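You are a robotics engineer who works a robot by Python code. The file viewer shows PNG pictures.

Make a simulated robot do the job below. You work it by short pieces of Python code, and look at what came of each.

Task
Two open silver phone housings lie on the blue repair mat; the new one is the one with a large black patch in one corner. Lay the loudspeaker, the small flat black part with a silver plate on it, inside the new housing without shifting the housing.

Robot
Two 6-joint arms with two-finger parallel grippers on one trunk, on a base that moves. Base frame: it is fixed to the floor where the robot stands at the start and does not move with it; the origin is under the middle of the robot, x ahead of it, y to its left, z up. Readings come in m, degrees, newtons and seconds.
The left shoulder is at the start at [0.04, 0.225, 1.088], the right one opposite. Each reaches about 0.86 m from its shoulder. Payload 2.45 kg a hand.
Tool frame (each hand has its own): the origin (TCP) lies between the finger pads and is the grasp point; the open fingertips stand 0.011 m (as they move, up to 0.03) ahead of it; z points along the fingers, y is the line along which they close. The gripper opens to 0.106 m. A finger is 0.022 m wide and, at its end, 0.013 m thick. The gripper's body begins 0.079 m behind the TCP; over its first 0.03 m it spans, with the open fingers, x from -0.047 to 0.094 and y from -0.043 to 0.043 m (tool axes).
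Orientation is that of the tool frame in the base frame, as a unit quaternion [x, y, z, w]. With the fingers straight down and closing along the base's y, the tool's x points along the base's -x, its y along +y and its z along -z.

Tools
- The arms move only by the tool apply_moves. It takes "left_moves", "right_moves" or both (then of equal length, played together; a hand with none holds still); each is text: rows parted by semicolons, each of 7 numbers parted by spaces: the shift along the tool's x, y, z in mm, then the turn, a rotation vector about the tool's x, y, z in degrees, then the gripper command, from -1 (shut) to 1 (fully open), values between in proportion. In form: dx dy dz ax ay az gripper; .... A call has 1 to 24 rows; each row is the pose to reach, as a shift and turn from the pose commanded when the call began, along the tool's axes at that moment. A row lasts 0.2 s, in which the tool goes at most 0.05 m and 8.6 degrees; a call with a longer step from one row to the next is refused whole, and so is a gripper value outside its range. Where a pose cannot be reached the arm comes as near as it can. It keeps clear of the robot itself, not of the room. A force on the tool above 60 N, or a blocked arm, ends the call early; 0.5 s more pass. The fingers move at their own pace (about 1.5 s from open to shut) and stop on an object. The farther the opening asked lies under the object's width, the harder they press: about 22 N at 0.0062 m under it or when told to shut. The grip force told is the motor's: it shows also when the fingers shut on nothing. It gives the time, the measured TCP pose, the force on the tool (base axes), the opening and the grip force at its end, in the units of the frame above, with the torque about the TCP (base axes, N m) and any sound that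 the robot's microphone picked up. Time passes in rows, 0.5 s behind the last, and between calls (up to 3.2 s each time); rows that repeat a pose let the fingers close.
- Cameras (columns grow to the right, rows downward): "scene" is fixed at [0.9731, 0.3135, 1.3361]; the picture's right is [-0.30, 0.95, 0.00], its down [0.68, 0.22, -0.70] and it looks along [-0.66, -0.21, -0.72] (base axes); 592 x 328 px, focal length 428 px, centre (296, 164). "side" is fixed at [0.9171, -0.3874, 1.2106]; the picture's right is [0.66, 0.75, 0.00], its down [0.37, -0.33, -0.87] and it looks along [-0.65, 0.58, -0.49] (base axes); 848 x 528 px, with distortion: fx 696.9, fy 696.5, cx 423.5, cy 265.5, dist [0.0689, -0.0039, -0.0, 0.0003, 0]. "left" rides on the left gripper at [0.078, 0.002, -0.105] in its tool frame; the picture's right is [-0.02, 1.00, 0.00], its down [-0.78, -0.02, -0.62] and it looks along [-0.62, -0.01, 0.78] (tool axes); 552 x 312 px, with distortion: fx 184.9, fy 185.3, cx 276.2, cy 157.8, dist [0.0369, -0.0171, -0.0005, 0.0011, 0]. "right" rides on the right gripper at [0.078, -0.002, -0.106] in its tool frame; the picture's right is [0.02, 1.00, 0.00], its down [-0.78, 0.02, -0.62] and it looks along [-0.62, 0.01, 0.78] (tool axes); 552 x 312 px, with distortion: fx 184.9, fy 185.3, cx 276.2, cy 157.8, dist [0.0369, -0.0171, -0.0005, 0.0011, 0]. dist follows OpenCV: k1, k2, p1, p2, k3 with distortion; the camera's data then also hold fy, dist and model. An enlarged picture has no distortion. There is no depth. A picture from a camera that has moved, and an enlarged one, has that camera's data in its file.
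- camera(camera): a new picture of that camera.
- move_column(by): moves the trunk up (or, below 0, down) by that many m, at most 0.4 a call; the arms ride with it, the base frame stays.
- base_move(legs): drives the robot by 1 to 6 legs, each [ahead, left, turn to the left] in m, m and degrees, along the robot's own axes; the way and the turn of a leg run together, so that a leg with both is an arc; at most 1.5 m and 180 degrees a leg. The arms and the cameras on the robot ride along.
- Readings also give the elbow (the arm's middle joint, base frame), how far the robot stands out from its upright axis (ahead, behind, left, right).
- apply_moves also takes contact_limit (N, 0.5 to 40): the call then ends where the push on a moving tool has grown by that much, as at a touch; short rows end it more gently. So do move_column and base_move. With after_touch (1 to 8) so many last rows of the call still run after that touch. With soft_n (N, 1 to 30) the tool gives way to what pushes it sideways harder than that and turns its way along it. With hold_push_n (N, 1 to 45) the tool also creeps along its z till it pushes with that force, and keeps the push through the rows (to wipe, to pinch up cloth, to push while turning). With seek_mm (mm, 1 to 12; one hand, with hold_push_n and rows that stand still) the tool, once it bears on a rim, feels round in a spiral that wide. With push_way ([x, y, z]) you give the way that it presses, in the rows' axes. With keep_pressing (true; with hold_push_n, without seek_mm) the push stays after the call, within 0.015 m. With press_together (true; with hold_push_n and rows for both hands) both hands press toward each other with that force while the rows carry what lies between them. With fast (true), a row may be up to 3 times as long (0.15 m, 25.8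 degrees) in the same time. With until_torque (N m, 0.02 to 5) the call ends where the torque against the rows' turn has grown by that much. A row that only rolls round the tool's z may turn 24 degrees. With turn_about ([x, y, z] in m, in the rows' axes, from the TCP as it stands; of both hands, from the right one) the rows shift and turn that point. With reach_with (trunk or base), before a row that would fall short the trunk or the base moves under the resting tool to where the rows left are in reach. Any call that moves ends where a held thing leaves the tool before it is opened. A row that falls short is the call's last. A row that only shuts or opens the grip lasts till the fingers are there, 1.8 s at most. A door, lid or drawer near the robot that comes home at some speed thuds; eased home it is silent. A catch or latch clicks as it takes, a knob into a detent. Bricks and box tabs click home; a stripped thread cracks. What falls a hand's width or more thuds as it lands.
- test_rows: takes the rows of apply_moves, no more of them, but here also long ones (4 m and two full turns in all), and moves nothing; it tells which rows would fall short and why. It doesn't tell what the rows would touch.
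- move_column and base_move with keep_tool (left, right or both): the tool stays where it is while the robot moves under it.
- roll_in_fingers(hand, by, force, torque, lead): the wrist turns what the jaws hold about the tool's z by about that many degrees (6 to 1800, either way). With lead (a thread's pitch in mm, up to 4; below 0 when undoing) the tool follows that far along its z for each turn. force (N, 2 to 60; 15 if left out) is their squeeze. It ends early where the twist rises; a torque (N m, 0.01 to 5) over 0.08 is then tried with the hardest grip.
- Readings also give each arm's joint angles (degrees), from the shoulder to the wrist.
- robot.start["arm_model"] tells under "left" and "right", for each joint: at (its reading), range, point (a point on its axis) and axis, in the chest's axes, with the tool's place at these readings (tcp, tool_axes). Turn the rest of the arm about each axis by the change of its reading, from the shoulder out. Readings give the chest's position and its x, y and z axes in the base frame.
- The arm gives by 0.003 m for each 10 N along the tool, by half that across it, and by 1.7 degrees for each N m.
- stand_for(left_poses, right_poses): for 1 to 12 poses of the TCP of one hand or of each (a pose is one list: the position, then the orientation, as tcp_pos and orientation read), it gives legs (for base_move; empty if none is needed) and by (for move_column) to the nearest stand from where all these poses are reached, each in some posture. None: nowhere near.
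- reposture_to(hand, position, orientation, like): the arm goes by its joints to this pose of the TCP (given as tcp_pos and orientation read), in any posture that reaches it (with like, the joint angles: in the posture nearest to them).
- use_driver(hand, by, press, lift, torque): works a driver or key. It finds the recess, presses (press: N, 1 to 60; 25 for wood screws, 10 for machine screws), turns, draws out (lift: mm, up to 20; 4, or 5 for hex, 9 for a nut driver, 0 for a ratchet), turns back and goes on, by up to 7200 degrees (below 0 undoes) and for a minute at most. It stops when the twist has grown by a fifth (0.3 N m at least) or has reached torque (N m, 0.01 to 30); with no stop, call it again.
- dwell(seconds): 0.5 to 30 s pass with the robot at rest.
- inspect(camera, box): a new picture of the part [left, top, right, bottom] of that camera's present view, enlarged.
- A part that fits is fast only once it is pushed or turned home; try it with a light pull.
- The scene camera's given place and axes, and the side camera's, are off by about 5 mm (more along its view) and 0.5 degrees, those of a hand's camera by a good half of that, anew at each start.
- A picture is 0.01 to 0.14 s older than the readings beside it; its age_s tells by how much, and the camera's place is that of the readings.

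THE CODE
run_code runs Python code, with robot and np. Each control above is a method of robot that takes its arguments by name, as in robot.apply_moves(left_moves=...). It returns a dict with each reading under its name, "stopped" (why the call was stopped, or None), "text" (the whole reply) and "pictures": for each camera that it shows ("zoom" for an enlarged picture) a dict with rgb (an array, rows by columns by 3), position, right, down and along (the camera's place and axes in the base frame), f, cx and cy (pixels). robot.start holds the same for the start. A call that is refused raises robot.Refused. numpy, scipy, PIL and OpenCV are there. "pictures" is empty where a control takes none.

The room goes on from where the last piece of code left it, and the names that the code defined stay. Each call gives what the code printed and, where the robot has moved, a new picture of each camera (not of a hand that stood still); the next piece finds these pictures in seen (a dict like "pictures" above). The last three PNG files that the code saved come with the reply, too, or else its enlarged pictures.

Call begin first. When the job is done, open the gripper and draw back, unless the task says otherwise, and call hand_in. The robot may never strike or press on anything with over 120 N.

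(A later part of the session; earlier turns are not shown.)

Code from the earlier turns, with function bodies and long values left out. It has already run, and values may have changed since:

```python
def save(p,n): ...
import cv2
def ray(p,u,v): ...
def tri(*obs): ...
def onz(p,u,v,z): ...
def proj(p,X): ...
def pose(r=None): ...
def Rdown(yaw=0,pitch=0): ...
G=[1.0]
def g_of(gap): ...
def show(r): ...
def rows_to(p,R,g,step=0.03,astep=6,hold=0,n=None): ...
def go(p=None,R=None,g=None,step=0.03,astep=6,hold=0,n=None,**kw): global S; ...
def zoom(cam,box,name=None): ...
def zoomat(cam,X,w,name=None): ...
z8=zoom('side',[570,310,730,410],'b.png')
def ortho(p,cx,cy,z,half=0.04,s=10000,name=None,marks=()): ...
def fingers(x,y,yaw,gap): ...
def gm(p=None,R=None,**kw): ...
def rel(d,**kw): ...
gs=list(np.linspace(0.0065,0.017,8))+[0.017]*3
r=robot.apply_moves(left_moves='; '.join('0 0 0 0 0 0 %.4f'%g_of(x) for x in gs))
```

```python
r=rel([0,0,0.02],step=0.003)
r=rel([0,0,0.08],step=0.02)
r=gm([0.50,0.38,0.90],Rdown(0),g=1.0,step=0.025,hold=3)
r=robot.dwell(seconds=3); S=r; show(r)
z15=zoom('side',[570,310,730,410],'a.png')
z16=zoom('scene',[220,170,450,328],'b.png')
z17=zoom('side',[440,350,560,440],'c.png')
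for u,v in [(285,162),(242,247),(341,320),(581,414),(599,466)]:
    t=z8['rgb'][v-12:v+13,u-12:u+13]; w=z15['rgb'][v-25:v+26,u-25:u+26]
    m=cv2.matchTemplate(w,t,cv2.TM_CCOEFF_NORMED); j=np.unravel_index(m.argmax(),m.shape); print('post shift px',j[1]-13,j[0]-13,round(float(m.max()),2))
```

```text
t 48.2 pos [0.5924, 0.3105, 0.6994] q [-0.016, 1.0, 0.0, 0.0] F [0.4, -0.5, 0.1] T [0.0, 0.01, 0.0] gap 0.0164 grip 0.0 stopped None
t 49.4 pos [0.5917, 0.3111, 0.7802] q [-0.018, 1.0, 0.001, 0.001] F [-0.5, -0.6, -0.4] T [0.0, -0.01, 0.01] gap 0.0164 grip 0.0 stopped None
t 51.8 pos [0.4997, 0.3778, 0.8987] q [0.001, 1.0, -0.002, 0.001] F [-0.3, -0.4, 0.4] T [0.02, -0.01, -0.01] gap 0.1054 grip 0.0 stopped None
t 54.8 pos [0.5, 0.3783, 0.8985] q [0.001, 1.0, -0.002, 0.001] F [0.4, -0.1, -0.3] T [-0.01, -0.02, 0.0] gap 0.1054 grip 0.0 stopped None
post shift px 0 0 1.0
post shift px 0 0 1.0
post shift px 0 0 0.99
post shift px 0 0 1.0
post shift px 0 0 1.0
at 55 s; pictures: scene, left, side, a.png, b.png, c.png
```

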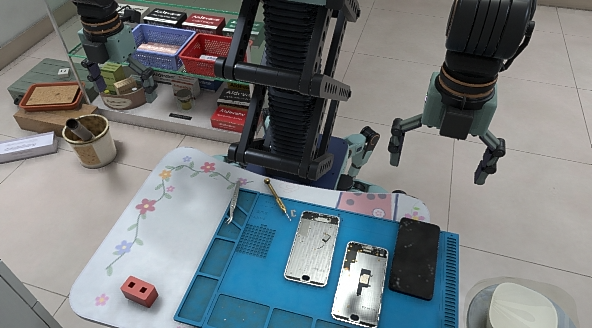

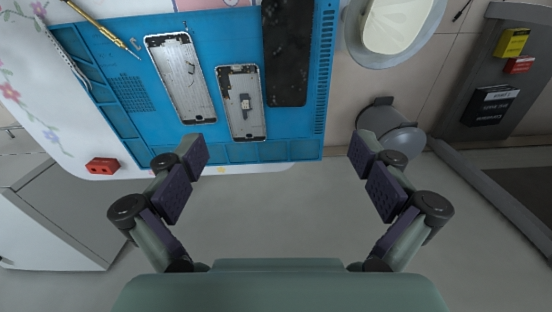

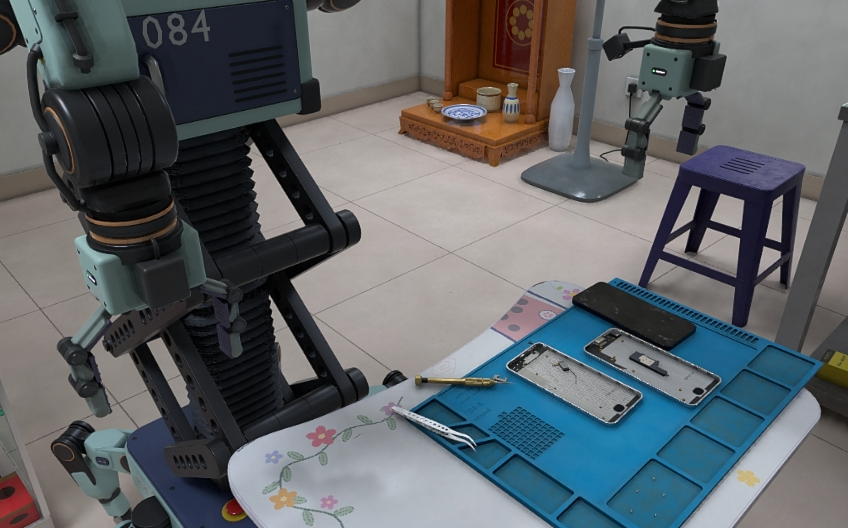

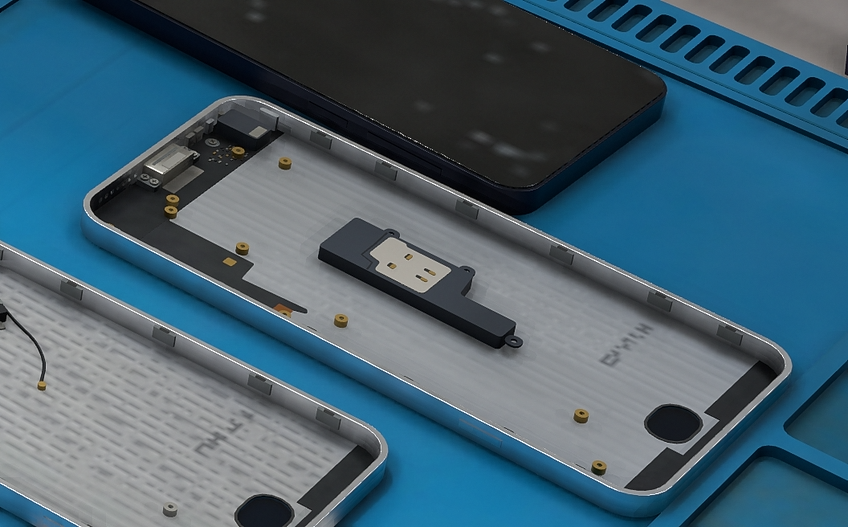

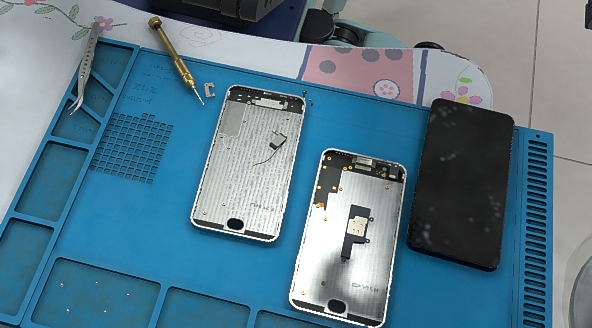

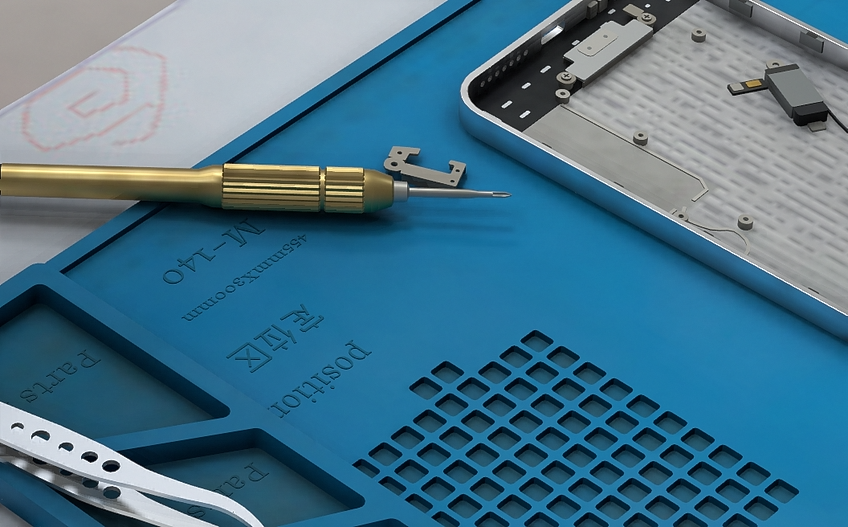

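Request:
hand_in()

```text
Handed in.
```

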